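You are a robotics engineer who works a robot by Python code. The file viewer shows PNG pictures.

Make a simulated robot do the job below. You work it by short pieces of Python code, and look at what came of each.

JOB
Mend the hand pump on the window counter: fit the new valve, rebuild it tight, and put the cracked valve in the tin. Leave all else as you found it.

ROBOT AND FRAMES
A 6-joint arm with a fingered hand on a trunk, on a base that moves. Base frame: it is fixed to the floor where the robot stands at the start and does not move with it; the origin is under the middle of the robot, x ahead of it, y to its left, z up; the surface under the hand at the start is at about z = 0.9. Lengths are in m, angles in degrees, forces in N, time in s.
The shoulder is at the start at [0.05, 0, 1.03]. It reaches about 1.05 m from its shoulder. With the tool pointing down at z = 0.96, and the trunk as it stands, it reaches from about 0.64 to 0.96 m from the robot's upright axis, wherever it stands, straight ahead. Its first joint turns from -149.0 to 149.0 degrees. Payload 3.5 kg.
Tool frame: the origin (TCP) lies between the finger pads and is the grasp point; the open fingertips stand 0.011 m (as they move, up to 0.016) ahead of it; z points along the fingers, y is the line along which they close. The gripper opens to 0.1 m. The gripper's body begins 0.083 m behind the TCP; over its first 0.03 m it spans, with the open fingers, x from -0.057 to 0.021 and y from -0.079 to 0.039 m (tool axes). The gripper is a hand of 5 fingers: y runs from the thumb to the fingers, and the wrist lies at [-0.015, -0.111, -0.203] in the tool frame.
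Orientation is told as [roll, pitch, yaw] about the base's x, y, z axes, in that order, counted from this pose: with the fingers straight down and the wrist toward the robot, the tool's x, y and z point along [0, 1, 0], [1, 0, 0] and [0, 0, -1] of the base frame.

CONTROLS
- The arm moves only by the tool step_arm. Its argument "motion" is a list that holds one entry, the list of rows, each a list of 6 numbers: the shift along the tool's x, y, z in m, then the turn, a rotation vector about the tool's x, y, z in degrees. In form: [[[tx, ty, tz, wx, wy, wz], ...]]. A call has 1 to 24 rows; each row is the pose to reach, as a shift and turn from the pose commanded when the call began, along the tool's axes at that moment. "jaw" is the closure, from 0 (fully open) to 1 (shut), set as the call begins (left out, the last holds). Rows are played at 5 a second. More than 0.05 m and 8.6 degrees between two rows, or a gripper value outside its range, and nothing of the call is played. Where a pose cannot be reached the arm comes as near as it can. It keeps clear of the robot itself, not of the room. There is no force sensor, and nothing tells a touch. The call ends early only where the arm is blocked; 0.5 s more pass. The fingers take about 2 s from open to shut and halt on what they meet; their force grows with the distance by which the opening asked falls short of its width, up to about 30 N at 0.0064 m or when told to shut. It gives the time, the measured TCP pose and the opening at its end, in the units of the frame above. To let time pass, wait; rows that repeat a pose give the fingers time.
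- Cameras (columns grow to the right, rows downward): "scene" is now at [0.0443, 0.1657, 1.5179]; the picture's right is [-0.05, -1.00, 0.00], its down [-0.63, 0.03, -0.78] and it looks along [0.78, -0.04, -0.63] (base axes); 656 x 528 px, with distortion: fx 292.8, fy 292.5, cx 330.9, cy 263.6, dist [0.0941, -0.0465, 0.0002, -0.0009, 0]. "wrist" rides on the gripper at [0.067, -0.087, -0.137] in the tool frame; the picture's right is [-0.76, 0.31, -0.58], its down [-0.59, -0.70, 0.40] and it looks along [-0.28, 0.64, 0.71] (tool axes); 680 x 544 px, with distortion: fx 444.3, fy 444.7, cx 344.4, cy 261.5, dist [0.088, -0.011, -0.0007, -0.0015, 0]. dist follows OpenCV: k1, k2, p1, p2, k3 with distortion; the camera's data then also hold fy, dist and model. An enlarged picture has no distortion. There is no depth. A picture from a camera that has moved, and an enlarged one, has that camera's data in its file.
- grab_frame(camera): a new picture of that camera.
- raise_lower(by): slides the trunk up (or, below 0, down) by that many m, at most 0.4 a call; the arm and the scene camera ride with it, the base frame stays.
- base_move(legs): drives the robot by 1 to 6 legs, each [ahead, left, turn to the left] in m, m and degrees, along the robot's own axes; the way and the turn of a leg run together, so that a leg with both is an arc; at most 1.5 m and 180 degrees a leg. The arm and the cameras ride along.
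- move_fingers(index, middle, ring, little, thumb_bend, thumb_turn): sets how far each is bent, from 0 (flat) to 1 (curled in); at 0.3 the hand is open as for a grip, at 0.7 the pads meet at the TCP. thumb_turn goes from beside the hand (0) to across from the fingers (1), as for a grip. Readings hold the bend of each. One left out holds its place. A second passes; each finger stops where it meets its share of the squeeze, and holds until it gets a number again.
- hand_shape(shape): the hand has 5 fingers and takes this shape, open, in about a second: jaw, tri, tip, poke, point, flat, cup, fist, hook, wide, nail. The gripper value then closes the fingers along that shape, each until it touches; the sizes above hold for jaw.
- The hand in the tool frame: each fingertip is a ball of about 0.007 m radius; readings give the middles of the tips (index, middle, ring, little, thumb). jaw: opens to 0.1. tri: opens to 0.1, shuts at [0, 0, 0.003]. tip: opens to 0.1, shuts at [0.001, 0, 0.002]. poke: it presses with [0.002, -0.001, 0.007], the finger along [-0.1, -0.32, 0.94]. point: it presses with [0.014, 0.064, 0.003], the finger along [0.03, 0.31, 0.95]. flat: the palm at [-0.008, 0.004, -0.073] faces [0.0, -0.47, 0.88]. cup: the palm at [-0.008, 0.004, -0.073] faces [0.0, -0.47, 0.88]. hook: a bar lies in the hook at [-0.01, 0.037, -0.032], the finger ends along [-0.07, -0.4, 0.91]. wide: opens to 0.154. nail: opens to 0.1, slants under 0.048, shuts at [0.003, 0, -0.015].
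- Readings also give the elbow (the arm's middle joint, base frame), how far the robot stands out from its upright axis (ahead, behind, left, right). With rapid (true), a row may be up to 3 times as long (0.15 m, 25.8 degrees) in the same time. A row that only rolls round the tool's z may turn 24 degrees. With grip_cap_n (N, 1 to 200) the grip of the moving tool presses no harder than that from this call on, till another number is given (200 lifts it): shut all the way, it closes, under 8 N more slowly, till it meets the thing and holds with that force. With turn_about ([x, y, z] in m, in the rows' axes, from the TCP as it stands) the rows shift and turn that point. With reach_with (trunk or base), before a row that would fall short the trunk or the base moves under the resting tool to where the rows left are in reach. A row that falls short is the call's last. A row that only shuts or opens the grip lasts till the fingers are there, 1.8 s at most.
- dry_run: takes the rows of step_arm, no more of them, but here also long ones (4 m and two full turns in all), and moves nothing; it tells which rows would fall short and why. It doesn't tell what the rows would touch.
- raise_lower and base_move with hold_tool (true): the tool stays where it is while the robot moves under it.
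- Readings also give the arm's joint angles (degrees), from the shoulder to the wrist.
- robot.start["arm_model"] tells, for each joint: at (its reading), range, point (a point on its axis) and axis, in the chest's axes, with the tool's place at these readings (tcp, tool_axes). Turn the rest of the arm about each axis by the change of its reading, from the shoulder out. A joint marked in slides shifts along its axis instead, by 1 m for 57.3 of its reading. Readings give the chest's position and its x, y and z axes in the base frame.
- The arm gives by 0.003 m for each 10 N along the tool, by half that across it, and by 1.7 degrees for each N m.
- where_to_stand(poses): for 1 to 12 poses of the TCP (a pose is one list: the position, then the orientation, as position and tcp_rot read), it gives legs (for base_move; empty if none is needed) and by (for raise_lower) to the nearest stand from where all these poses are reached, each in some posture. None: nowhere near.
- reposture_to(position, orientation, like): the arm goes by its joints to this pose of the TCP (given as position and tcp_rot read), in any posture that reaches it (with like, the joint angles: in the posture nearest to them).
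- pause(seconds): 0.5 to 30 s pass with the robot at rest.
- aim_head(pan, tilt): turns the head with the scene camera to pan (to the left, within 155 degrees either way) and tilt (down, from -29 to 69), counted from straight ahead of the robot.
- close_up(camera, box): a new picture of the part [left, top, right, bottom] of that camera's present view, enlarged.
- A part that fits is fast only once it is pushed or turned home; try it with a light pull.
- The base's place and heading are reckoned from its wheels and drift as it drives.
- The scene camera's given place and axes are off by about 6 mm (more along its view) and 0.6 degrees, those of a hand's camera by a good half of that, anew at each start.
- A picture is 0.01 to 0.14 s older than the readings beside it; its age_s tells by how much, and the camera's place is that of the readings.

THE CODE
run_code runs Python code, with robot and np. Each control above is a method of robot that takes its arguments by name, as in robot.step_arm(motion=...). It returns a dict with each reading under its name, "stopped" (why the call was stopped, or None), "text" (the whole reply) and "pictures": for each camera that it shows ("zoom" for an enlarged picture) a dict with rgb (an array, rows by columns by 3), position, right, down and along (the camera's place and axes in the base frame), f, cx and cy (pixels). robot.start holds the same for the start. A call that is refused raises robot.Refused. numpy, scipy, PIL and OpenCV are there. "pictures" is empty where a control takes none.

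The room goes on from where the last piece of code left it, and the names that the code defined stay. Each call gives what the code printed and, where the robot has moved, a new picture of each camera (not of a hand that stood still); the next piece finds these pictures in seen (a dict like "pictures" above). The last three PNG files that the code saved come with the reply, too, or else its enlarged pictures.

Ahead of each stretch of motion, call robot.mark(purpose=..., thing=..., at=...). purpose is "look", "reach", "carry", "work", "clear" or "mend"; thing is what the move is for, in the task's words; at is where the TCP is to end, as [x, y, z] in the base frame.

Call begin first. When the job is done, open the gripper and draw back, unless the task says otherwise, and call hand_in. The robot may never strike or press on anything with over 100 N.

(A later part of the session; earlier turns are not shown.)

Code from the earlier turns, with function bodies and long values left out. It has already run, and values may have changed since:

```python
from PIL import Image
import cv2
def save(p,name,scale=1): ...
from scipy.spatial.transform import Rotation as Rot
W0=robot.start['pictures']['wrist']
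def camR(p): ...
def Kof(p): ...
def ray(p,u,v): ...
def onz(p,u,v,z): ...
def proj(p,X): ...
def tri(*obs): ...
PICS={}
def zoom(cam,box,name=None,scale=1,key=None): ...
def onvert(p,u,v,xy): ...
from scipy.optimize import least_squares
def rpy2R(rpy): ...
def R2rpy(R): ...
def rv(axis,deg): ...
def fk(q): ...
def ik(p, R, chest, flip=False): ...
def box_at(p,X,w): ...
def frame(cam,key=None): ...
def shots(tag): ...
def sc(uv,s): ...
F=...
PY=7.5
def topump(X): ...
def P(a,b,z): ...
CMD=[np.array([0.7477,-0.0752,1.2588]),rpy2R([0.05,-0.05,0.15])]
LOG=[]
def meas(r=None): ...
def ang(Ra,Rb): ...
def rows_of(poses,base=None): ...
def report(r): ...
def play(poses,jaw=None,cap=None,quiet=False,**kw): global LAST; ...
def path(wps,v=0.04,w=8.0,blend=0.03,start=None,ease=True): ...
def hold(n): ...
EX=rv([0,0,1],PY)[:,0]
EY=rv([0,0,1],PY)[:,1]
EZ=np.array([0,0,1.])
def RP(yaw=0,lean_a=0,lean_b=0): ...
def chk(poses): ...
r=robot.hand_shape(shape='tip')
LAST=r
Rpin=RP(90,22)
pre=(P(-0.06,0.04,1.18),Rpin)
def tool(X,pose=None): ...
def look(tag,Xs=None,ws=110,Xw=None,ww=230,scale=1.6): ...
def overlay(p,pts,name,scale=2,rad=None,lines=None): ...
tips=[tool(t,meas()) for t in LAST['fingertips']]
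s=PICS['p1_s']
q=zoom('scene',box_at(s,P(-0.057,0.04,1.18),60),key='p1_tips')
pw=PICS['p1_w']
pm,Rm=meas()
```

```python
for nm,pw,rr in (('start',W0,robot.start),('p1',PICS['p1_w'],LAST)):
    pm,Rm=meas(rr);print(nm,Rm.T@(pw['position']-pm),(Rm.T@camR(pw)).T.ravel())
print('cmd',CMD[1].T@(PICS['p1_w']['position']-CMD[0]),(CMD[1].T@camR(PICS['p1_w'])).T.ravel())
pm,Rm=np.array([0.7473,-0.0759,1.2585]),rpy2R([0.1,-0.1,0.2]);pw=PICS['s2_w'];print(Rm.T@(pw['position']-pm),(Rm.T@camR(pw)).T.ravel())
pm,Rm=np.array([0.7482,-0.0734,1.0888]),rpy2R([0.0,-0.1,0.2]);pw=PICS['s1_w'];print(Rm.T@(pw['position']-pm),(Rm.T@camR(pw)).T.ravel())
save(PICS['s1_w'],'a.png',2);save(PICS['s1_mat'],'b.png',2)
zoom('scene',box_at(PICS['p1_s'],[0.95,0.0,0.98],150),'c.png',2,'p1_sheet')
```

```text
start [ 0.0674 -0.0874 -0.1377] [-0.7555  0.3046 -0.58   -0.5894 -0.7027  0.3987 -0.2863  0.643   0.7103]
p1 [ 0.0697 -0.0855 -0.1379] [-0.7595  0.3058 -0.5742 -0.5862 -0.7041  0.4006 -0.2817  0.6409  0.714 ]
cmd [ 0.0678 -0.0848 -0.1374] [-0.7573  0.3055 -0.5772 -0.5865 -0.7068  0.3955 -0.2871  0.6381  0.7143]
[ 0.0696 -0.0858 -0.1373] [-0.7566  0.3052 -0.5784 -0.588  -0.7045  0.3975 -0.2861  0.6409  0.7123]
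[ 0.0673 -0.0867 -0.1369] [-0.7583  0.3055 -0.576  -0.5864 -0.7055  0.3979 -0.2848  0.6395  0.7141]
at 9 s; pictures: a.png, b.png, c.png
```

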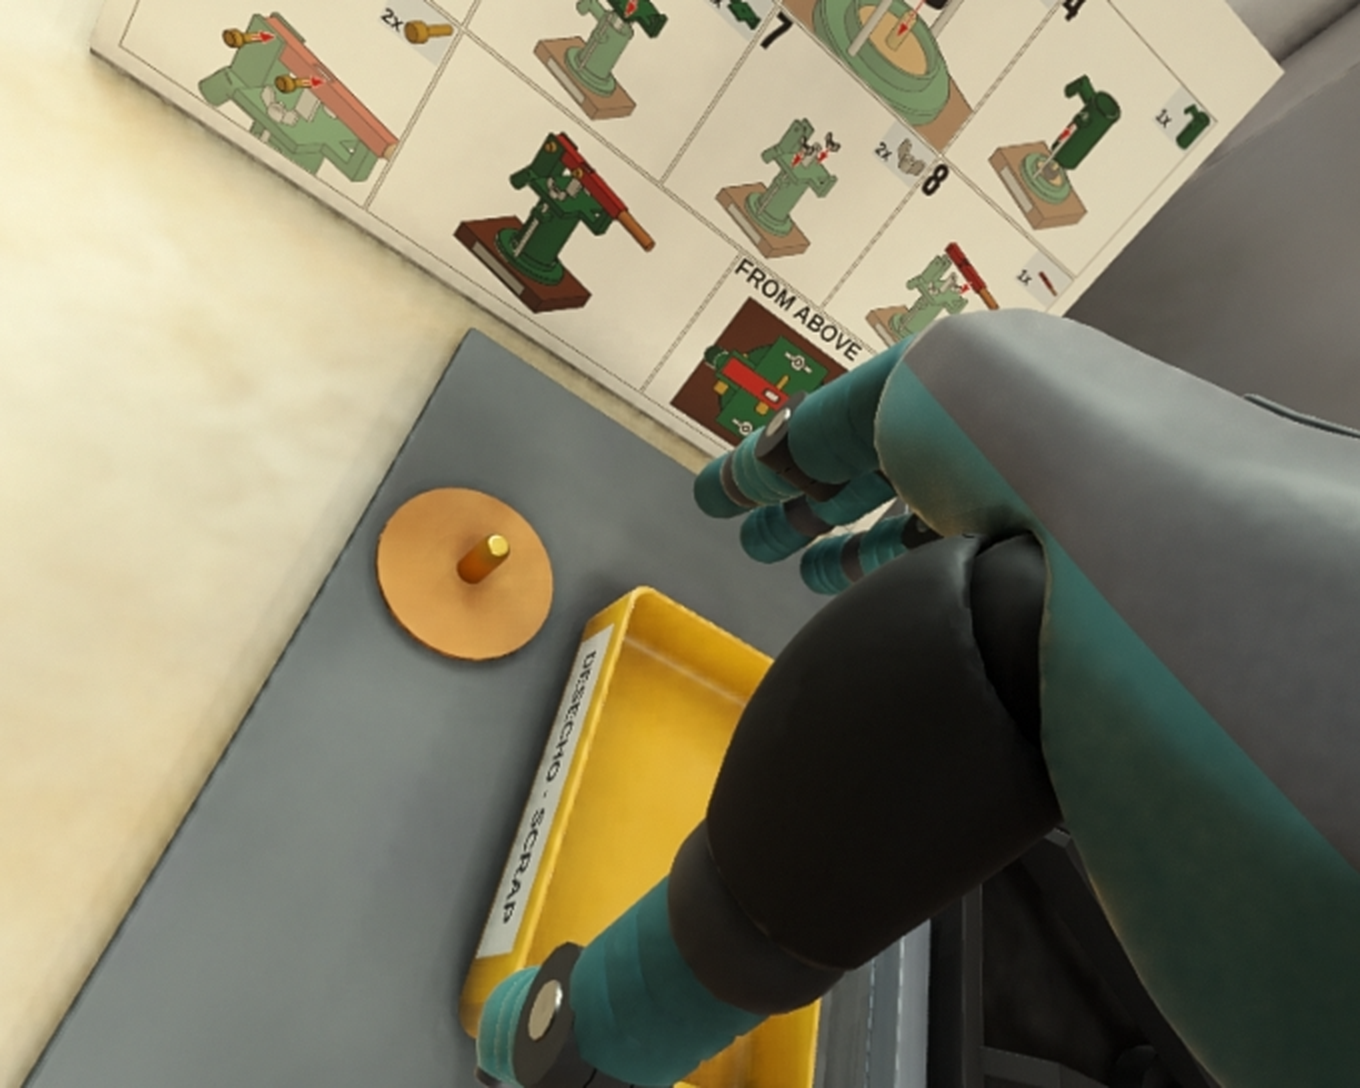

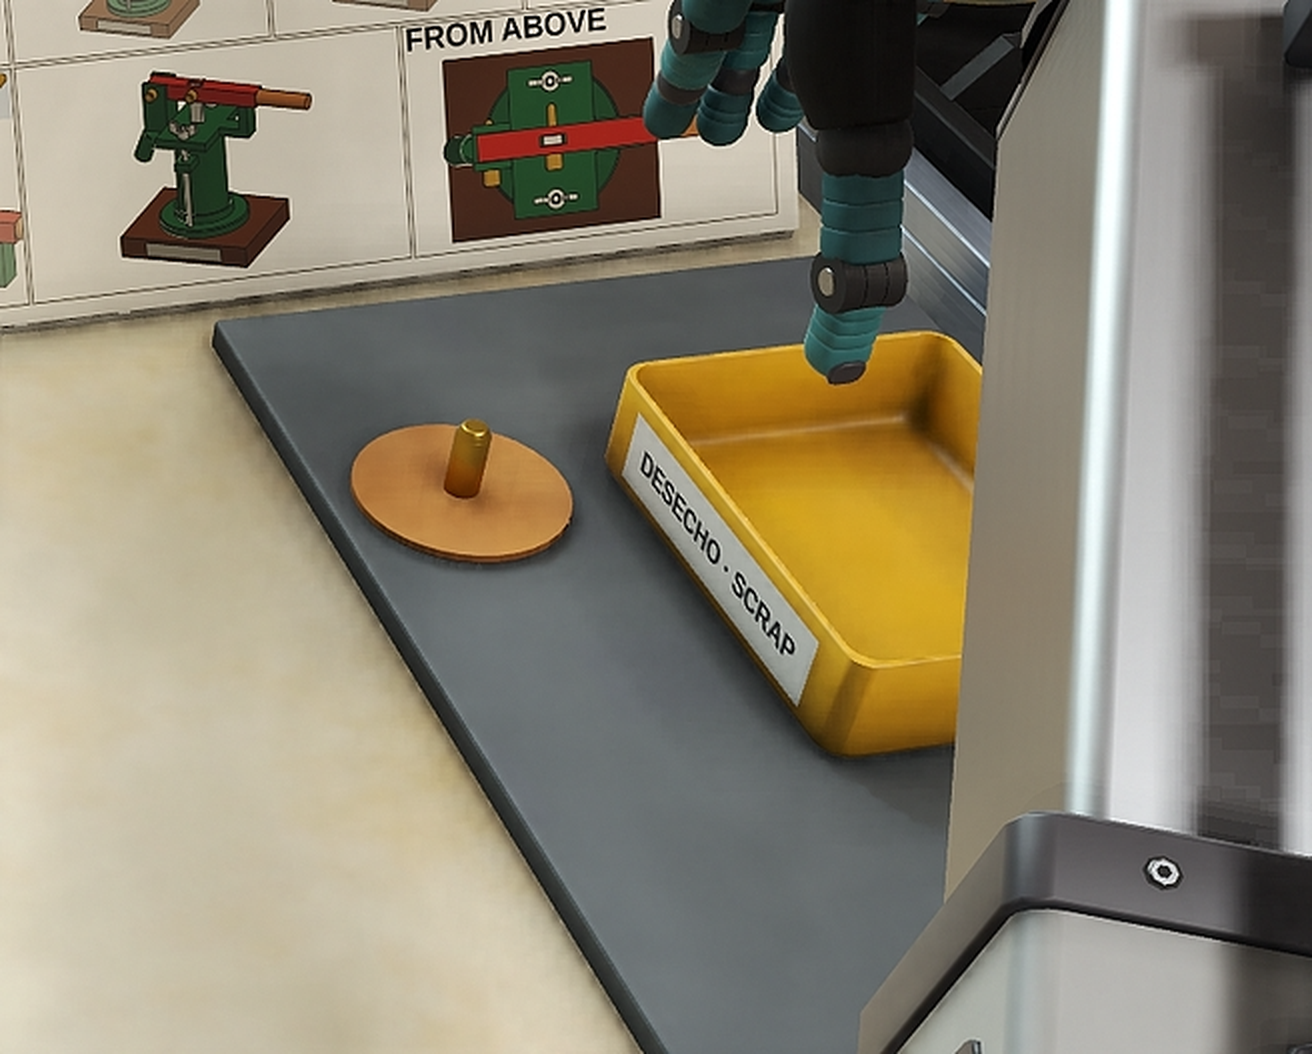

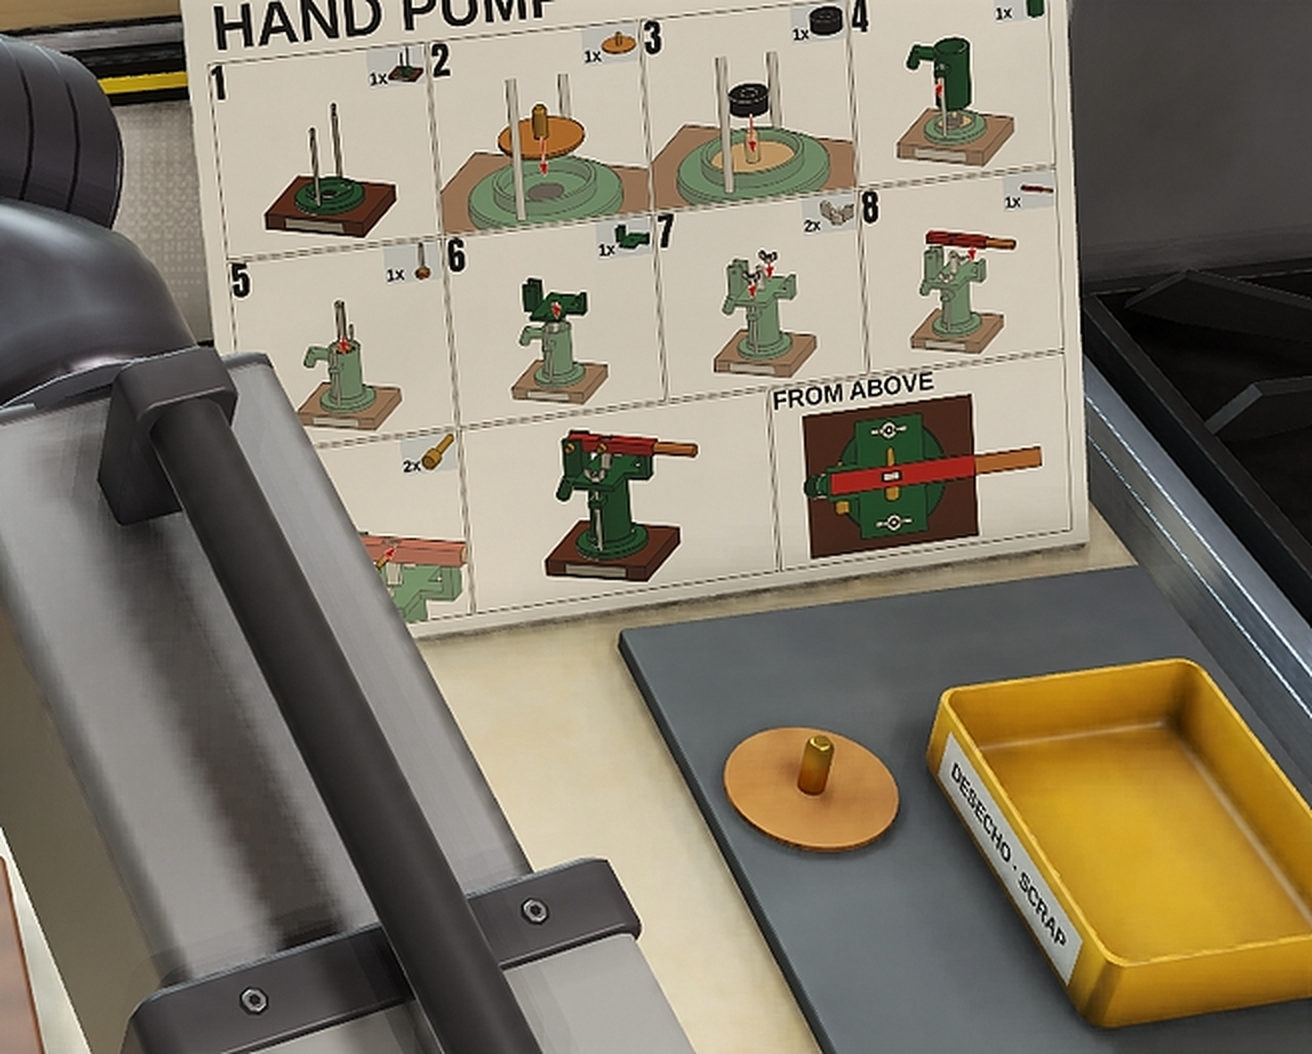

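```python
WC0=np.array([0.0683,-0.0864,-0.1374]);WR0=Rot.from_matrix(np.array([[-0.7575,0.3053,-0.5772],[-0.5875,-0.7042,0.3987],[-0.2847,0.6411,0.7127]]).T).as_matrix()
def rvec(v): return Rot.from_rotvec(np.radians(v)).as_matrix()
def dvec(Ra,Rb): return np.degrees(Rot.from_matrix(Ra@Rb.T).as_rotvec())
ST={'s1':dict(tcp=(np.array([0.7482,-0.0734,1.0888]),rpy2R([0.0,-0.1,0.2])),w=PICS['s1_w'],head='lo'),
    's2':dict(tcp=(np.array([0.7473,-0.0759,1.2585]),rpy2R([0.1,-0.1,0.2])),w=PICS['s2_w'],head='hi'),
    'p1':dict(tcp=meas(),w=PICS['p1_w'],head='hi')}
HEADS={'lo':[PICS['s1']],'hi':[PICS['s2'],PICS['p1_s']]}
OBS=[] # (station,cam,pic,name or tool xyz,uv,sigma px)
def ob(st,cam,key,scale,d,sig=1.0):
    for n,uv in d.items(): OBS.append((st,cam,PICS[key],n,np.array(sc(uv,scale)),sig))
ob('s1','s','s1_top',2,{k:v[0] for k,v in F.items()},0.8);ob('s2','s','s2_top',2,{k:v[1] for k,v in F.items()},0.8)
ob('p1','w','p1_wz',2,dict(capFTL=(231,457),capFBL=(187,459),chkNL=(792,424),chkFL=(910,563),levTBL=(877,561),chkNbot=(487,441),rodN=(214,773),wingL=(314,617),wingR=(118,944),slotBL=(720,906),pin1=(644,456),pin2=(481,890)),1.2)
ob('s1','w','s1_w',2,dict(valve=(498,546),matc=(473,329),faTL=(750,297),faBL=(670,404),grid=(943,158),drw=(536,312)),0.7)
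ob('s2','w','s2_w',2,dict(valve=(355,673),matc=(357,487),faTL=(585,452),faBL=(526,529),drw=(410,467)),0.7)
ob('s1','s','s1_mat',2,dict(valve=(476,427),matc=(218,323),faTL=(443,61),faBL=(453,242),drw=(247,267)),0.8)
ob('p1','s','p1_sheet',2,dict(valve=(820,743),matc=(623,631),faTL=(803,416),faBL=(811,558),grid=(857,186),drw=(647,582)),0.8)
tj=[tuple(t) for t in robot.start['fingertips']];tp=[tuple(t) for t in LAST['fingertips']]
ob('s1','s','s1_mat',2,{tj[0]:(667,115),tj[1]:(721,121),tj[2]:(779,110),tj[4]:(835,350)},2.5)
ob('s1','w','s1_w',2,{tj[0]:(722,491),tj[1]:(769,535),tj[2]:(829,567)},2.0)
ob('p1','s','p1_tips',1.6,{tp[0]:(333,504),tp[4]:(686,458)},4)
ob('p1','w','p1_wz',2,{tp[0]:(868,283)},3.5)
def withpose(p,pos,R):
    q=dict(p);q['position']=pos;q['right'],q['down'],q['along']=R.T;return q
def bundle():
    names=sorted({o[3] for o in OBS if isinstance(o[3],str)});sts=list(ST);hs=list(HEADS)
    X0=[tri(*[(o[2],*o[4]) for o in OBS if o[3]==n])[0] for n in names]
    def unpack(x):
        w=x[:6];s=x[6:12];i=12;T={};H={}
        for k in sts: T[k]=(ST[k]['tcp'][0]+x[i:i+3]/1000,rvec(x[i+3:i+6])@ST[k]['tcp'][1]);i+=6
        for k in hs: H[k]=(HEADS[k][0]['position']+x[i:i+3]/1000,rvec(x[i+3:i+6])@Rot.from_matrix(camR(HEADS[k][0])).as_matrix());i+=6
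        return w,s,T,H,dict(zip(names,np.array(X0)+x[i:].reshape(-1,3)/1000))
    def res(x,show=False):
        w,s,T,H,X=unpack(x);e=[w[:3]/3.5,w[3:]/.35,s[:3]/7,s[3:]/.6]
        for k in sts:
            p,R=T[k];e+=[(p-ST[k]['tcp'][0])/.0009,dvec(R,ST[k]['tcp'][1])/.12,(p+R@WC0-ST[k]['w']['position'])/.0009,dvec(R@WR0,camR(ST[k]['w']))/.15]
        for k in hs:
            for q in HEADS[k]: e+=[(H[k][0]-q['position'])/.0009,dvec(H[k][1],camR(q))/.05]
        for st,cam,pic,n,uv,sig in OBS:
            p,R=T[st]
            if cam=='w': c=(p+R@(WC0+w[:3]/1000),R@rvec(w[3:])@WR0)
            else: h=H[ST[st]['head']];c=(h[0]+s[:3]/1000,rvec(s[3:])@h[1])
            Y=X[n] if isinstance(n,str) else p+R@np.array(n)
            d=(proj(withpose(pic,*c),Y)[0]-uv);e.append(d/sig)
            if show and np.linalg.norm(d/sig)>1.8: print('  res',st,cam,n,d.round(1))
        return np.concatenate(e)
    o=least_squares(res,np.zeros(12+6*len(sts)+6*len(hs)+3*len(names)),loss='soft_l1',x_scale=1.0)
    res(o.x,True);sd=np.sqrt(np.diag(np.linalg.inv(o.jac.T@o.jac)))
    w,s,T,H,X=unpack(o.x);print('wrist',w,sd[:6],'\nscene',s,sd[6:12])
    global WC,WR,SC,BT,BX
    WC=WC0+w[:3]/1000;WR=rvec(w[3:])@WR0;SC={k:(H[k][0]+s[:3]/1000,rvec(s[3:])@H[k][1]) for k in hs};BT=T;BX=X
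bundle()
for k,v in BX.items(): print(k,v,topump(v))
for k in BT: print(k,(BT[k][0]-ST[k]['tcp'][0])*1000)
```

```text
wrist [-2.9922  0.6992 -1.3315 -0.3891  0.105  -0.1158] [1.0151 1.103  1.0577 0.2367 0.21   0.2142] 
scene [ 3.3354  4.6077  3.5251  0.1614 -0.0004 -0.6063] [2.9504 3.3475 3.0126 0.1584 0.2288 0.2075]
blockBR [0.8199 0.2929 0.9291] [ 0.0795 -0.1002  0.9291]
capFBL [0.6596 0.4127 1.0664] [-0.0638  0.0395  1.0664]
capFBR [0.6693 0.3337 1.0661] [-0.0645 -0.0401  1.0661]
capFTL [0.6597 0.4128 1.0773] [-0.0637  0.0395  1.0773]
capFTR [0.6669 0.3334 1.0794] [-0.0668 -0.0401  1.0794]
chkFL [0.7396 0.4592 1.1359] [0.0216 0.0752 1.1359]
chkFR [0.7425 0.4234 1.1368] [0.0199 0.0393 1.1368]
chkNL [0.7007 0.4542 1.1357] [-0.0176  0.0752  1.1357]
chkNR [0.7062 0.4189 1.1347] [-0.0167  0.0395  1.1347]
chkNbot [0.7002 0.4541 1.0669] [-0.0181  0.0752  1.0669]
drw [ 0.9965 -0.0139  0.9139] [ 0.2146 -0.4275  0.9139]
faBL [ 1.0092 -0.096   0.9134] [ 0.2164 -0.5105  0.9134]
faTL [ 1.0435 -0.0916  0.9723] [ 0.251  -0.5106  0.9723]
grid [ 1.1052 -0.1201  1.0601] [ 0.3085 -0.5469  1.0601]
levBFR [0.7287 0.2806 1.1143] [-0.0125 -0.1005  1.1143]
levTBL [0.733  0.4543 1.1344] [0.0145 0.0711 1.1344]
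levTBR [0.7516 0.2835 1.1358] [ 0.0106 -0.1007  1.1358]
levTFR [0.7281 0.2806 1.1359] [-0.0131 -0.1004  1.1359]
lugFTL [0.662  0.3846 1.0438] [-0.0651  0.0113  1.0438]
lugFTR [0.6644 0.3607 1.0439] [-0.0658 -0.0127  1.0439]
matc [0.9655 0.0034 0.91  ] [ 0.1861 -0.4063  0.91  ]
pin1 [0.6885 0.4369 1.1233] [-0.032   0.0597  1.1233]
pin2 [0.7039 0.3781 1.1225] [-0.0244 -0.0007  1.1225]
restFBR [0.7261 0.2949 1.0676] [-0.0132 -0.086   1.0676]
rodN [0.6775 0.3748 1.0966] [-0.0509 -0.0005  1.0966]
slotBL [0.7323 0.3942 1.1352] [0.0059 0.0117 1.1352]
slotBR [0.7337 0.3689 1.1362] [ 0.0039 -0.0136  1.1362]
valve [ 0.855  -0.0545  0.9402] [ 0.069  -0.4493  0.9402]
wingL [0.6732 0.3955 1.1005] [-0.0526  0.0206  1.1005]
wingR [0.6787 0.3538 1.1   ] [-0.0525 -0.0214  1.1   ]
s1 [-0.076  -0.768  -0.3015]
s2 [ 0.1465  0.8822 -0.0541]
p1 [-0.8781  0.317  -0.098 ]
at 9 s; pictures: none, as the robot has not moved
```

```python
PC=P(0.0005,-0.0005,0);PY=6.9
EX=rv([0,0,1],PY)[:,0];EY=rv([0,0,1],PY)[:,1]
for k in ('pin1','pin2','chkNL','chkNR','chkFL','rodN','levTBL','levTBR','levTFR','capFTL','capFBR'): print(k,topump(BX[k]))
def est(w=None,r=None):
    """tool pose from TCP reading and wrist camera reading"""
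    p,R=meas(r);w=w or robot.grab_frame(camera='wrist')['pictures']['wrist']
    R2=Rot.from_matrix(camR(w)@WR0.T).as_matrix();Rm=rvec(0.4*dvec(R2,R))@R
    return (p+w['position']-Rm@WC0)/2,Rm
def fixw(p,T): return withpose(p,T[0]+T[1]@WC,T[1]@WR)
def fixs(p): return withpose(p,*SC['hi'])
def look(tag,Xs=None,ws=60,Xw=None,ww=200,scale=1.6):
    s=frame('scene');w=frame('wrist');T=est(w)
    inf=dict(cmd=(CMD[0].copy(),CMD[1].copy()),meas=meas(),T=T,tips=LAST['fingertips'])
    PICS[tag+'_s']=dict(fixs(s),raw=s,**inf);PICS[tag+'_w']=dict(fixw(w,T),raw=w,**inf)
    print('est-cmd mm',(1000*rv([0,0,1],-PY)@(T[0]-CMD[0])).round(1),'deg',(rv([0,0,1],-PY)@dvec(T[1],CMD[1])).round(2),'scene cam',s['position'])
    if Xs is not None:
        q=zoom('scene',box_at(PICS[tag+'_s'],Xs,ws),'a.png',scale);PICS[tag+'_sz']=dict(fixs(q),raw=q,**inf)
    if Xw is not None:
        q=zoom('wrist',box_at(PICS[tag+'_w'],Xw,ww),'b.png',scale);PICS[tag+'_wz']=dict(fixw(q,T),raw=q,**inf)
    return T
G=np.array([0,0,0.003])
def at(X,R,g=None): return (np.array(X)-R@(G if g is None else np.array(g)),R)
Rpin=RP(90,22)
g1=P(-0.0275,0.060,1.1235)
play(path([at(g1+0.025*EZ-0.012*EX,Rpin),at(g1,Rpin)],v=0.02))
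T=look('g1',g1,60,g1,200)
```

```text
pin1 [-0.0331  0.0598  1.1233]
pin2 [-0.0249 -0.0004  1.1225]
chkNL [-0.0189  0.0755  1.1357]
chkNR [-0.0177  0.0398  1.1347]
chkFL [0.0203 0.0759 1.1359]
rodN [-0.0514 -0.0005  1.0966]
levTBL [0.0132 0.0717 1.1344]
levTBR [ 0.0111 -0.1001  1.1358]
levTFR [-0.0126 -0.1001  1.1359]
capFTL [-0.0646  0.0393  1.0773]
capFBR [-0.0645 -0.0403  1.0661]
t 10.8 pump [-0.0277  0.0612  1.1243] rpy [-22.1, 0.3, 96.7] err mm(pump axes) [ 0.9  1.2 -2. ] rot err [-0.3 -0.1 -0.2] gap 0.0385 stopped None
est-cmd mm [ 1.9  1.3 -0.8] deg [-0.34 -0.1  -0.19] scene cam [0.0729 0.2776 1.6872]
at 11 s; pictures: scene, wrist, a.png, b.png
```

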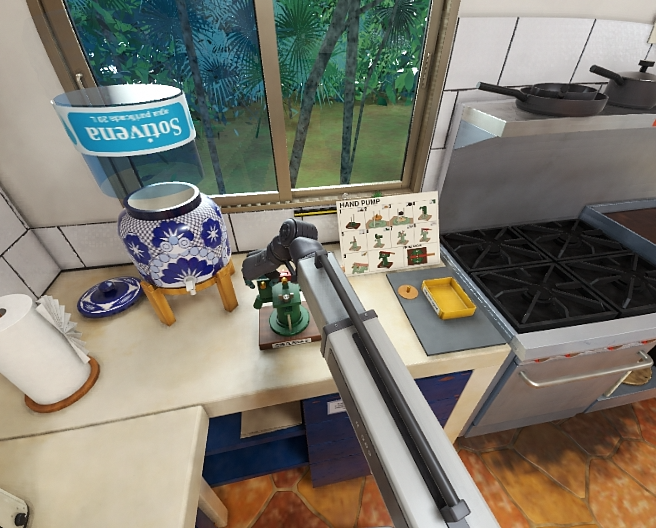

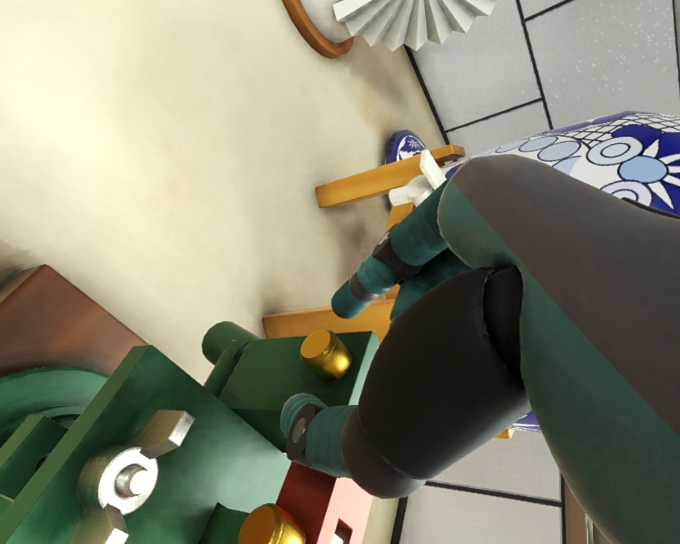

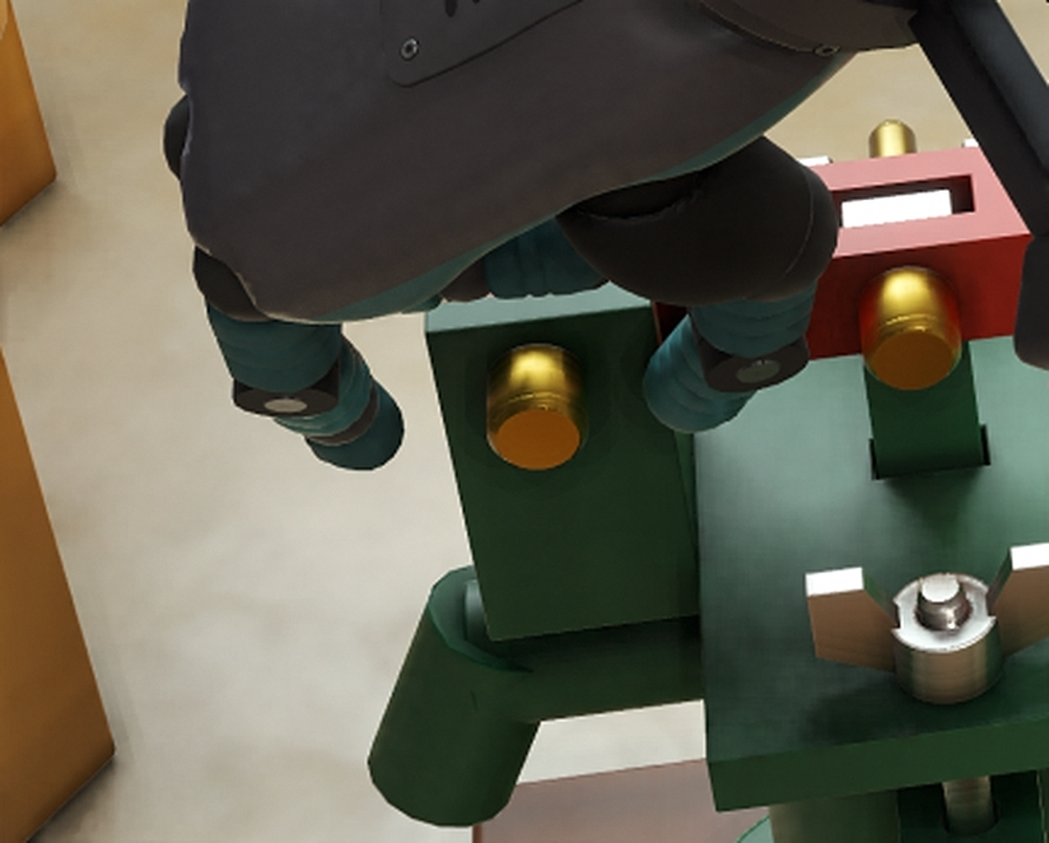

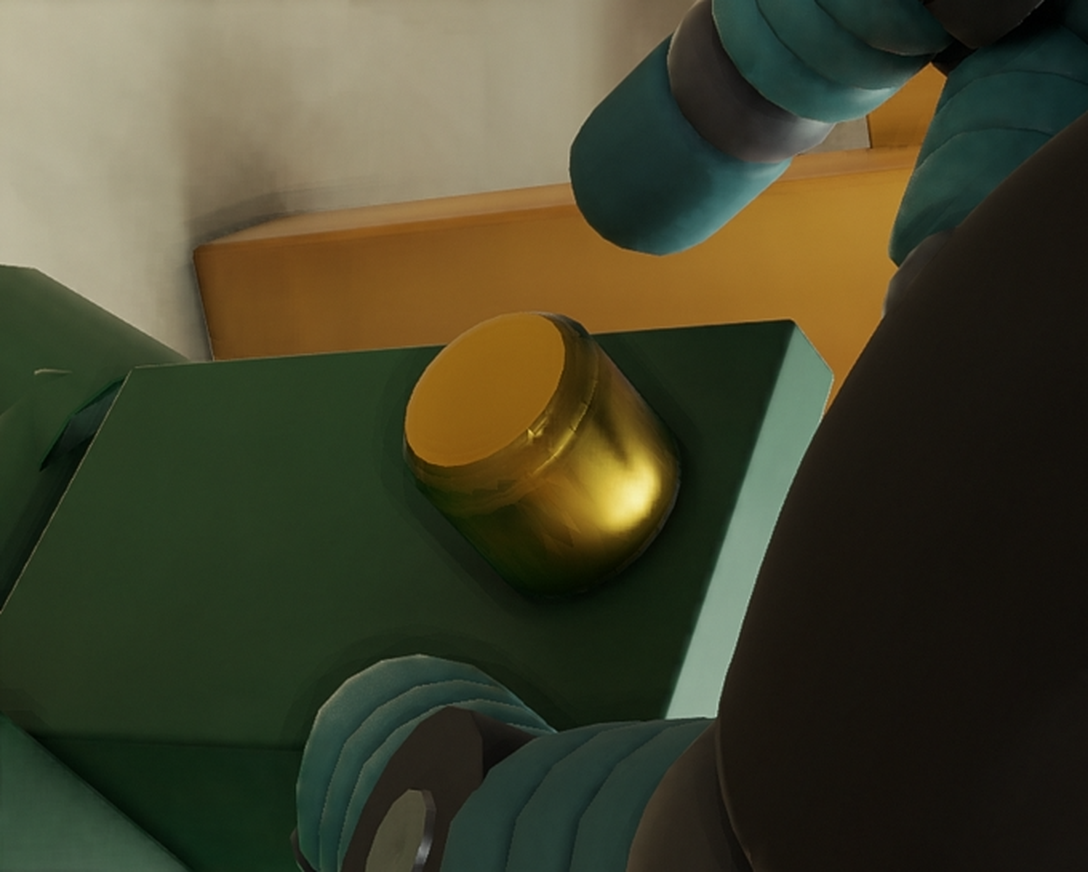

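```python
CMD[0]=CMD[0]+0.0017*EX+0.0011*EY-0.0003*EZ
robot.mark(purpose='reach',thing='pivot pin',at=[float(x) for x in g1])
g1=P(-0.0272,0.060,1.1235)
play([at(g1,Rpin)],jaw=1.0,cap=20)
play(hold(2))
print(LAST['fingertips'],LAST['bend'])
T=look('g1c',g1,60,g1,200)
```

```text
t 11.5 pump [-0.0287  0.0592  1.1266] rpy [-22.1, 0.4, 96.7] err mm(pump axes) [-0.4 -0.8  0.3] rot err [-0.4 -0.1 -0.2] gap 0.0309 stopped None
t 12.6 pump [-0.0288  0.0592  1.1267] rpy [-22.1, 0.4, 96.7] err mm(pump axes) [-0.5 -0.8  0.4] rot err [-0.4 -0.1 -0.2] gap 0.0221 stopped None
[[0.0011, 0.0123, 0.003], [-0.0092, -0.0132, -0.0333], [-0.0229, -0.0169, -0.0426], [-0.0329, -0.0159, -0.0502], [0.0015, -0.0215, 0.0025]] [0.67, 0.92, 0.95, 0.97, 0.58, 1.0]
est-cmd mm [ 1.  -1.  -0.1] deg [-0.35 -0.06 -0.18] scene cam [0.073  0.2778 1.6872]
at 13 s; pictures: scene, wrist, a.png, b.png
```

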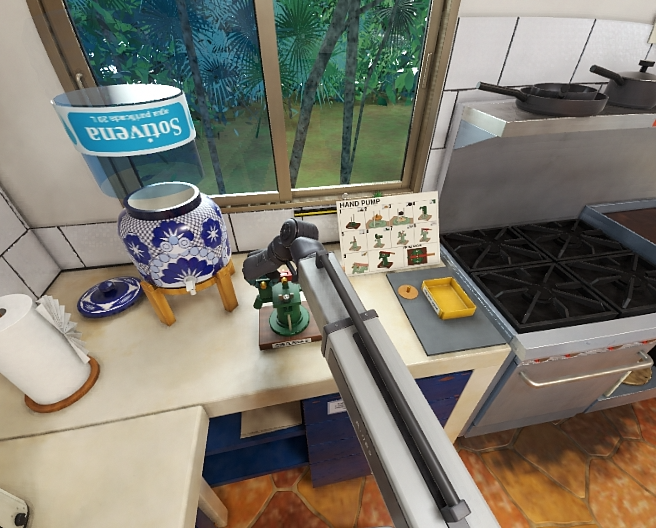

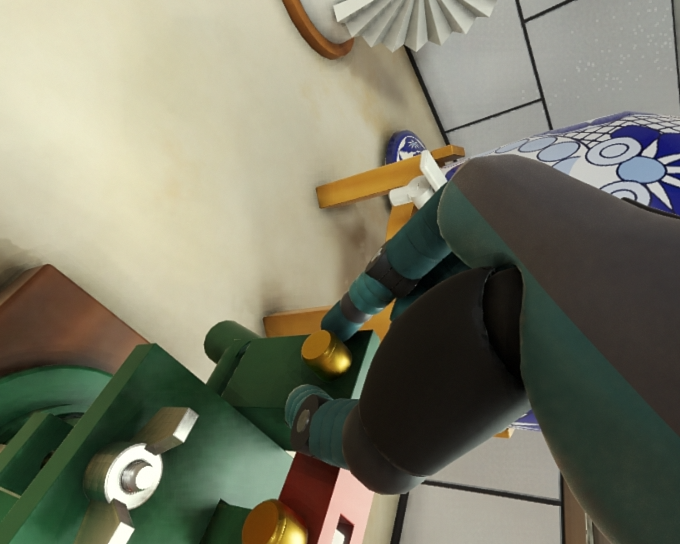

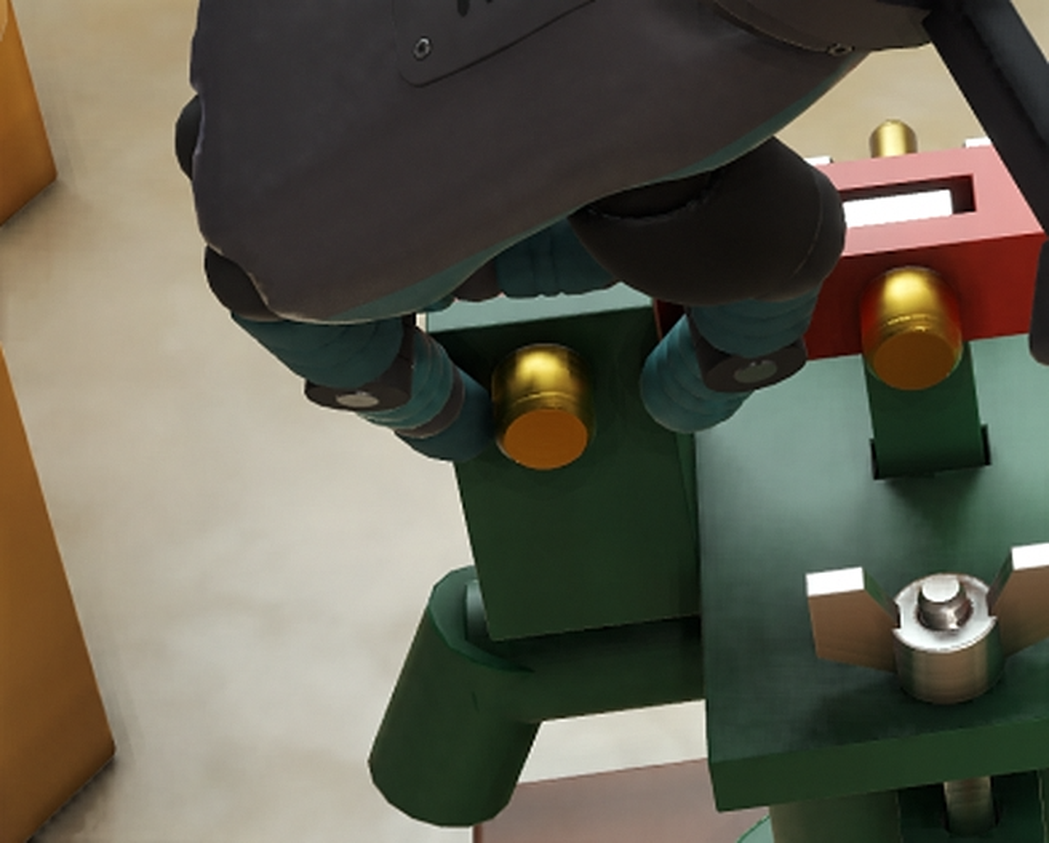

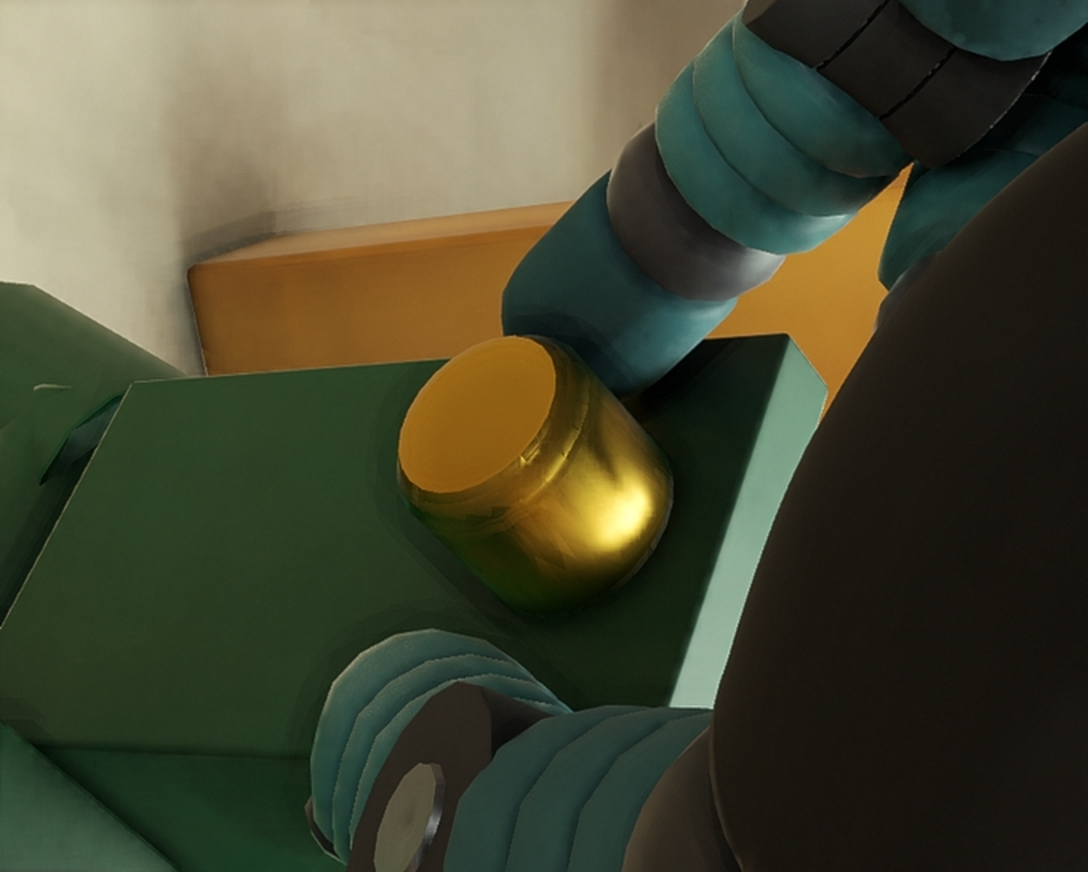

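```python
robot.mark(purpose='mend',thing='pivot pin',at=[float(x) for x in P(-0.0292,0.060,1.1235)])
g1=P(-0.0292,0.060,1.1235)
play([at(g1,Rpin)]*4)
print(LAST['fingertips'],LAST['bend'])
T=look('g1c',g1,60,g1,200)
```

```text
t 13.9 pump [-0.029   0.0595  1.1255] rpy [-22.1, 0.5, 96.3] err mm(pump axes) [ 1.3 -0.5 -0.8] rot err [-0.5 -0.2 -0.6] gap 0.0087 stopped None
[[0.0018, 0.0092, 0.002], [-0.0082, -0.0163, -0.0485], [-0.023, -0.0201, -0.0545], [-0.0319, -0.0172, -0.0624], [-0.0002, -0.0196, 0.0034]] [0.69, 1.0, 1.0, 1.0, 0.6, 1.0]
est-cmd mm [ 1.4 -0.6  0. ] deg [-0.55 -0.13 -0.61] scene cam [0.0729 0.2775 1.6872]
at 16 s; pictures: scene, wrist, a.png, b.png
```

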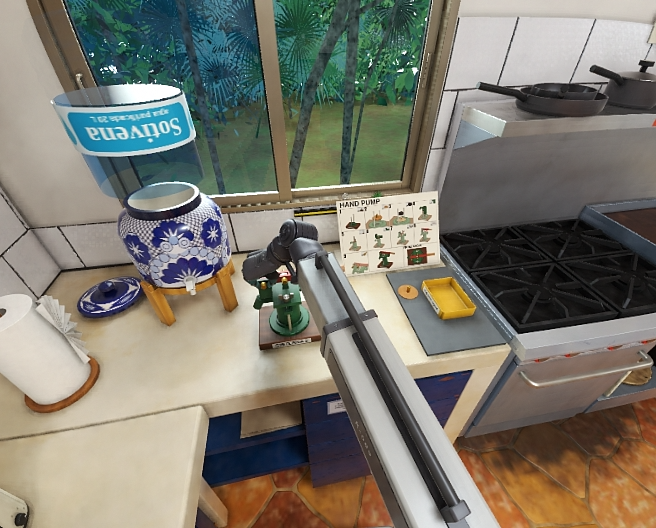

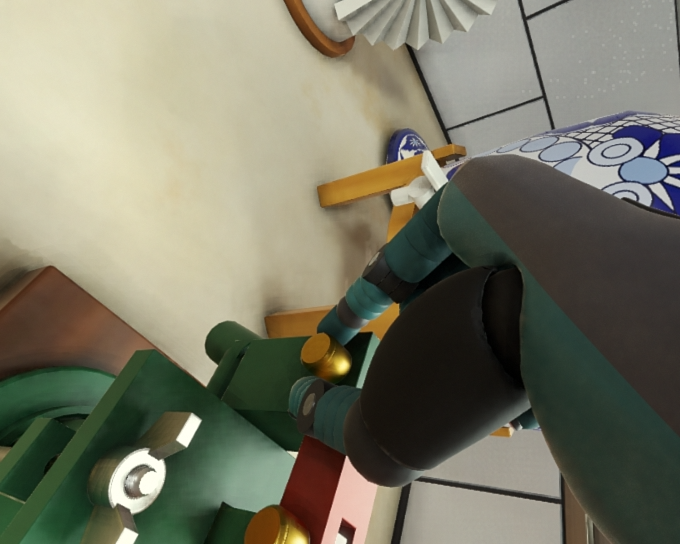

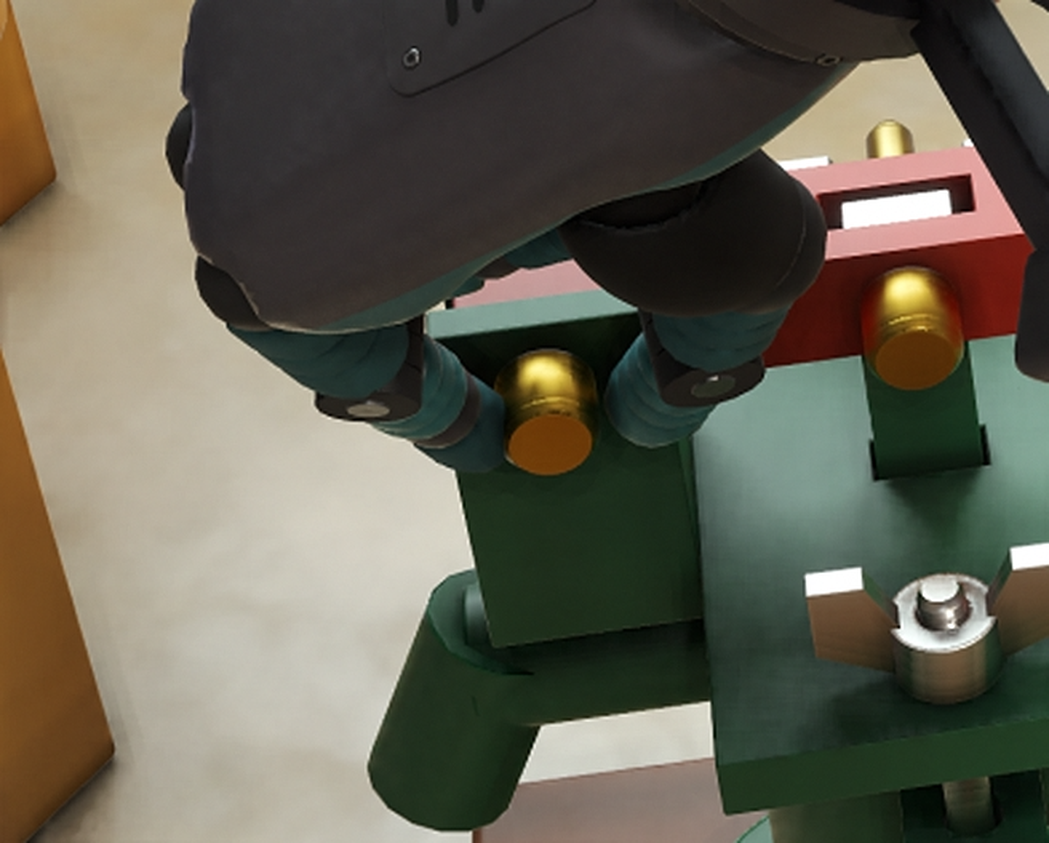

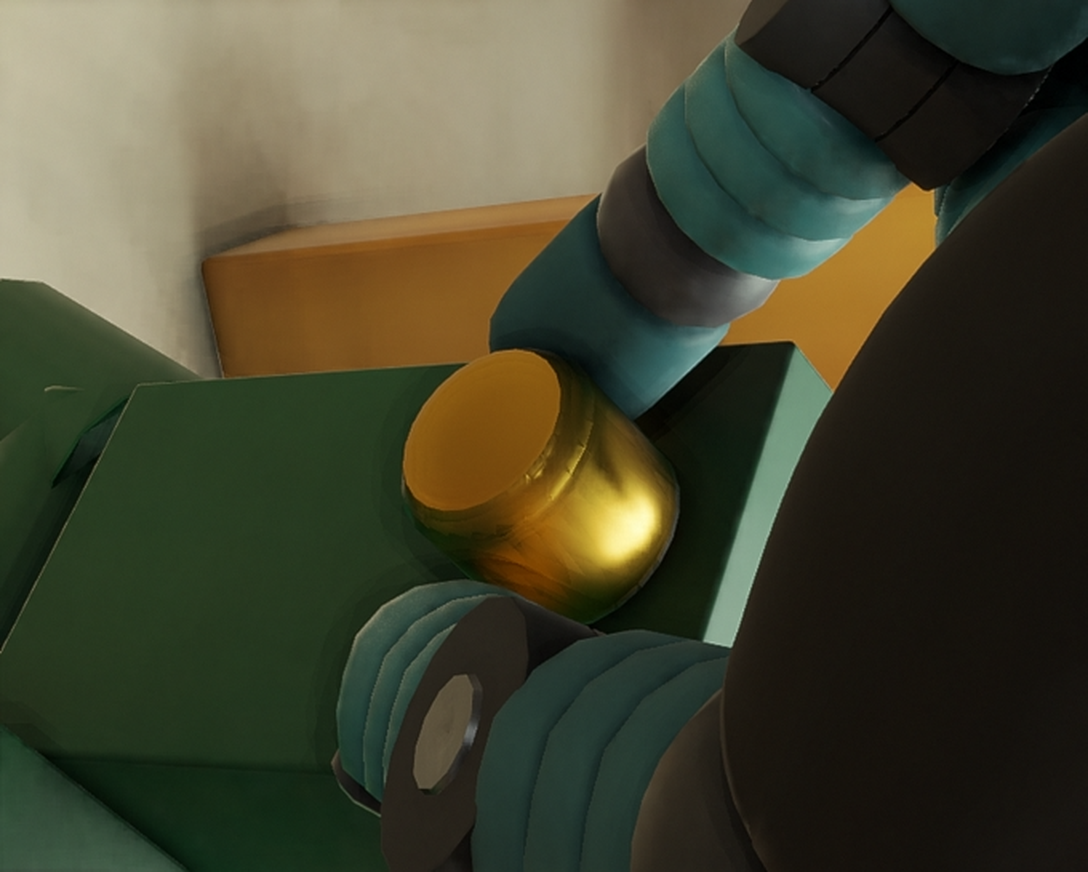

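```python
robot.mark(purpose='work',thing='pivot pin',at=[float(x) for x in P(-0.085,0.060,1.1235)])
play(path([at(P(-0.037,0.060,1.1235),Rpin)],v=0.002),cap=30)
print(LAST['fingertips'],LAST['bend'])
T=look('g1d',g1,60,g1,200)
```

```text
t 18.3 pump [-0.0334  0.0578  1.1249] rpy [-22.3, 0.4, 96.1] err mm(pump axes) [ 4.7 -2.2 -1.4] rot err [-0.4 -0.3 -0.8] gap 0.0046 stopped None
[[0.001, 0.0085, 0.0018], [-0.0079, -0.0153, -0.0493], [-0.0229, -0.019, -0.0548], [-0.0313, -0.0175, -0.0624], [-0.0023, -0.0174, 0.0033]] [0.68, 1.0, 1.0, 1.0, 0.65, 1.0]
est-cmd mm [ 5.9 -1.4 -1. ] deg [-0.47 -0.3  -0.76] scene cam [0.0751 0.2782 1.6871]
at 18 s; pictures: scene, wrist, a.png, b.png
```

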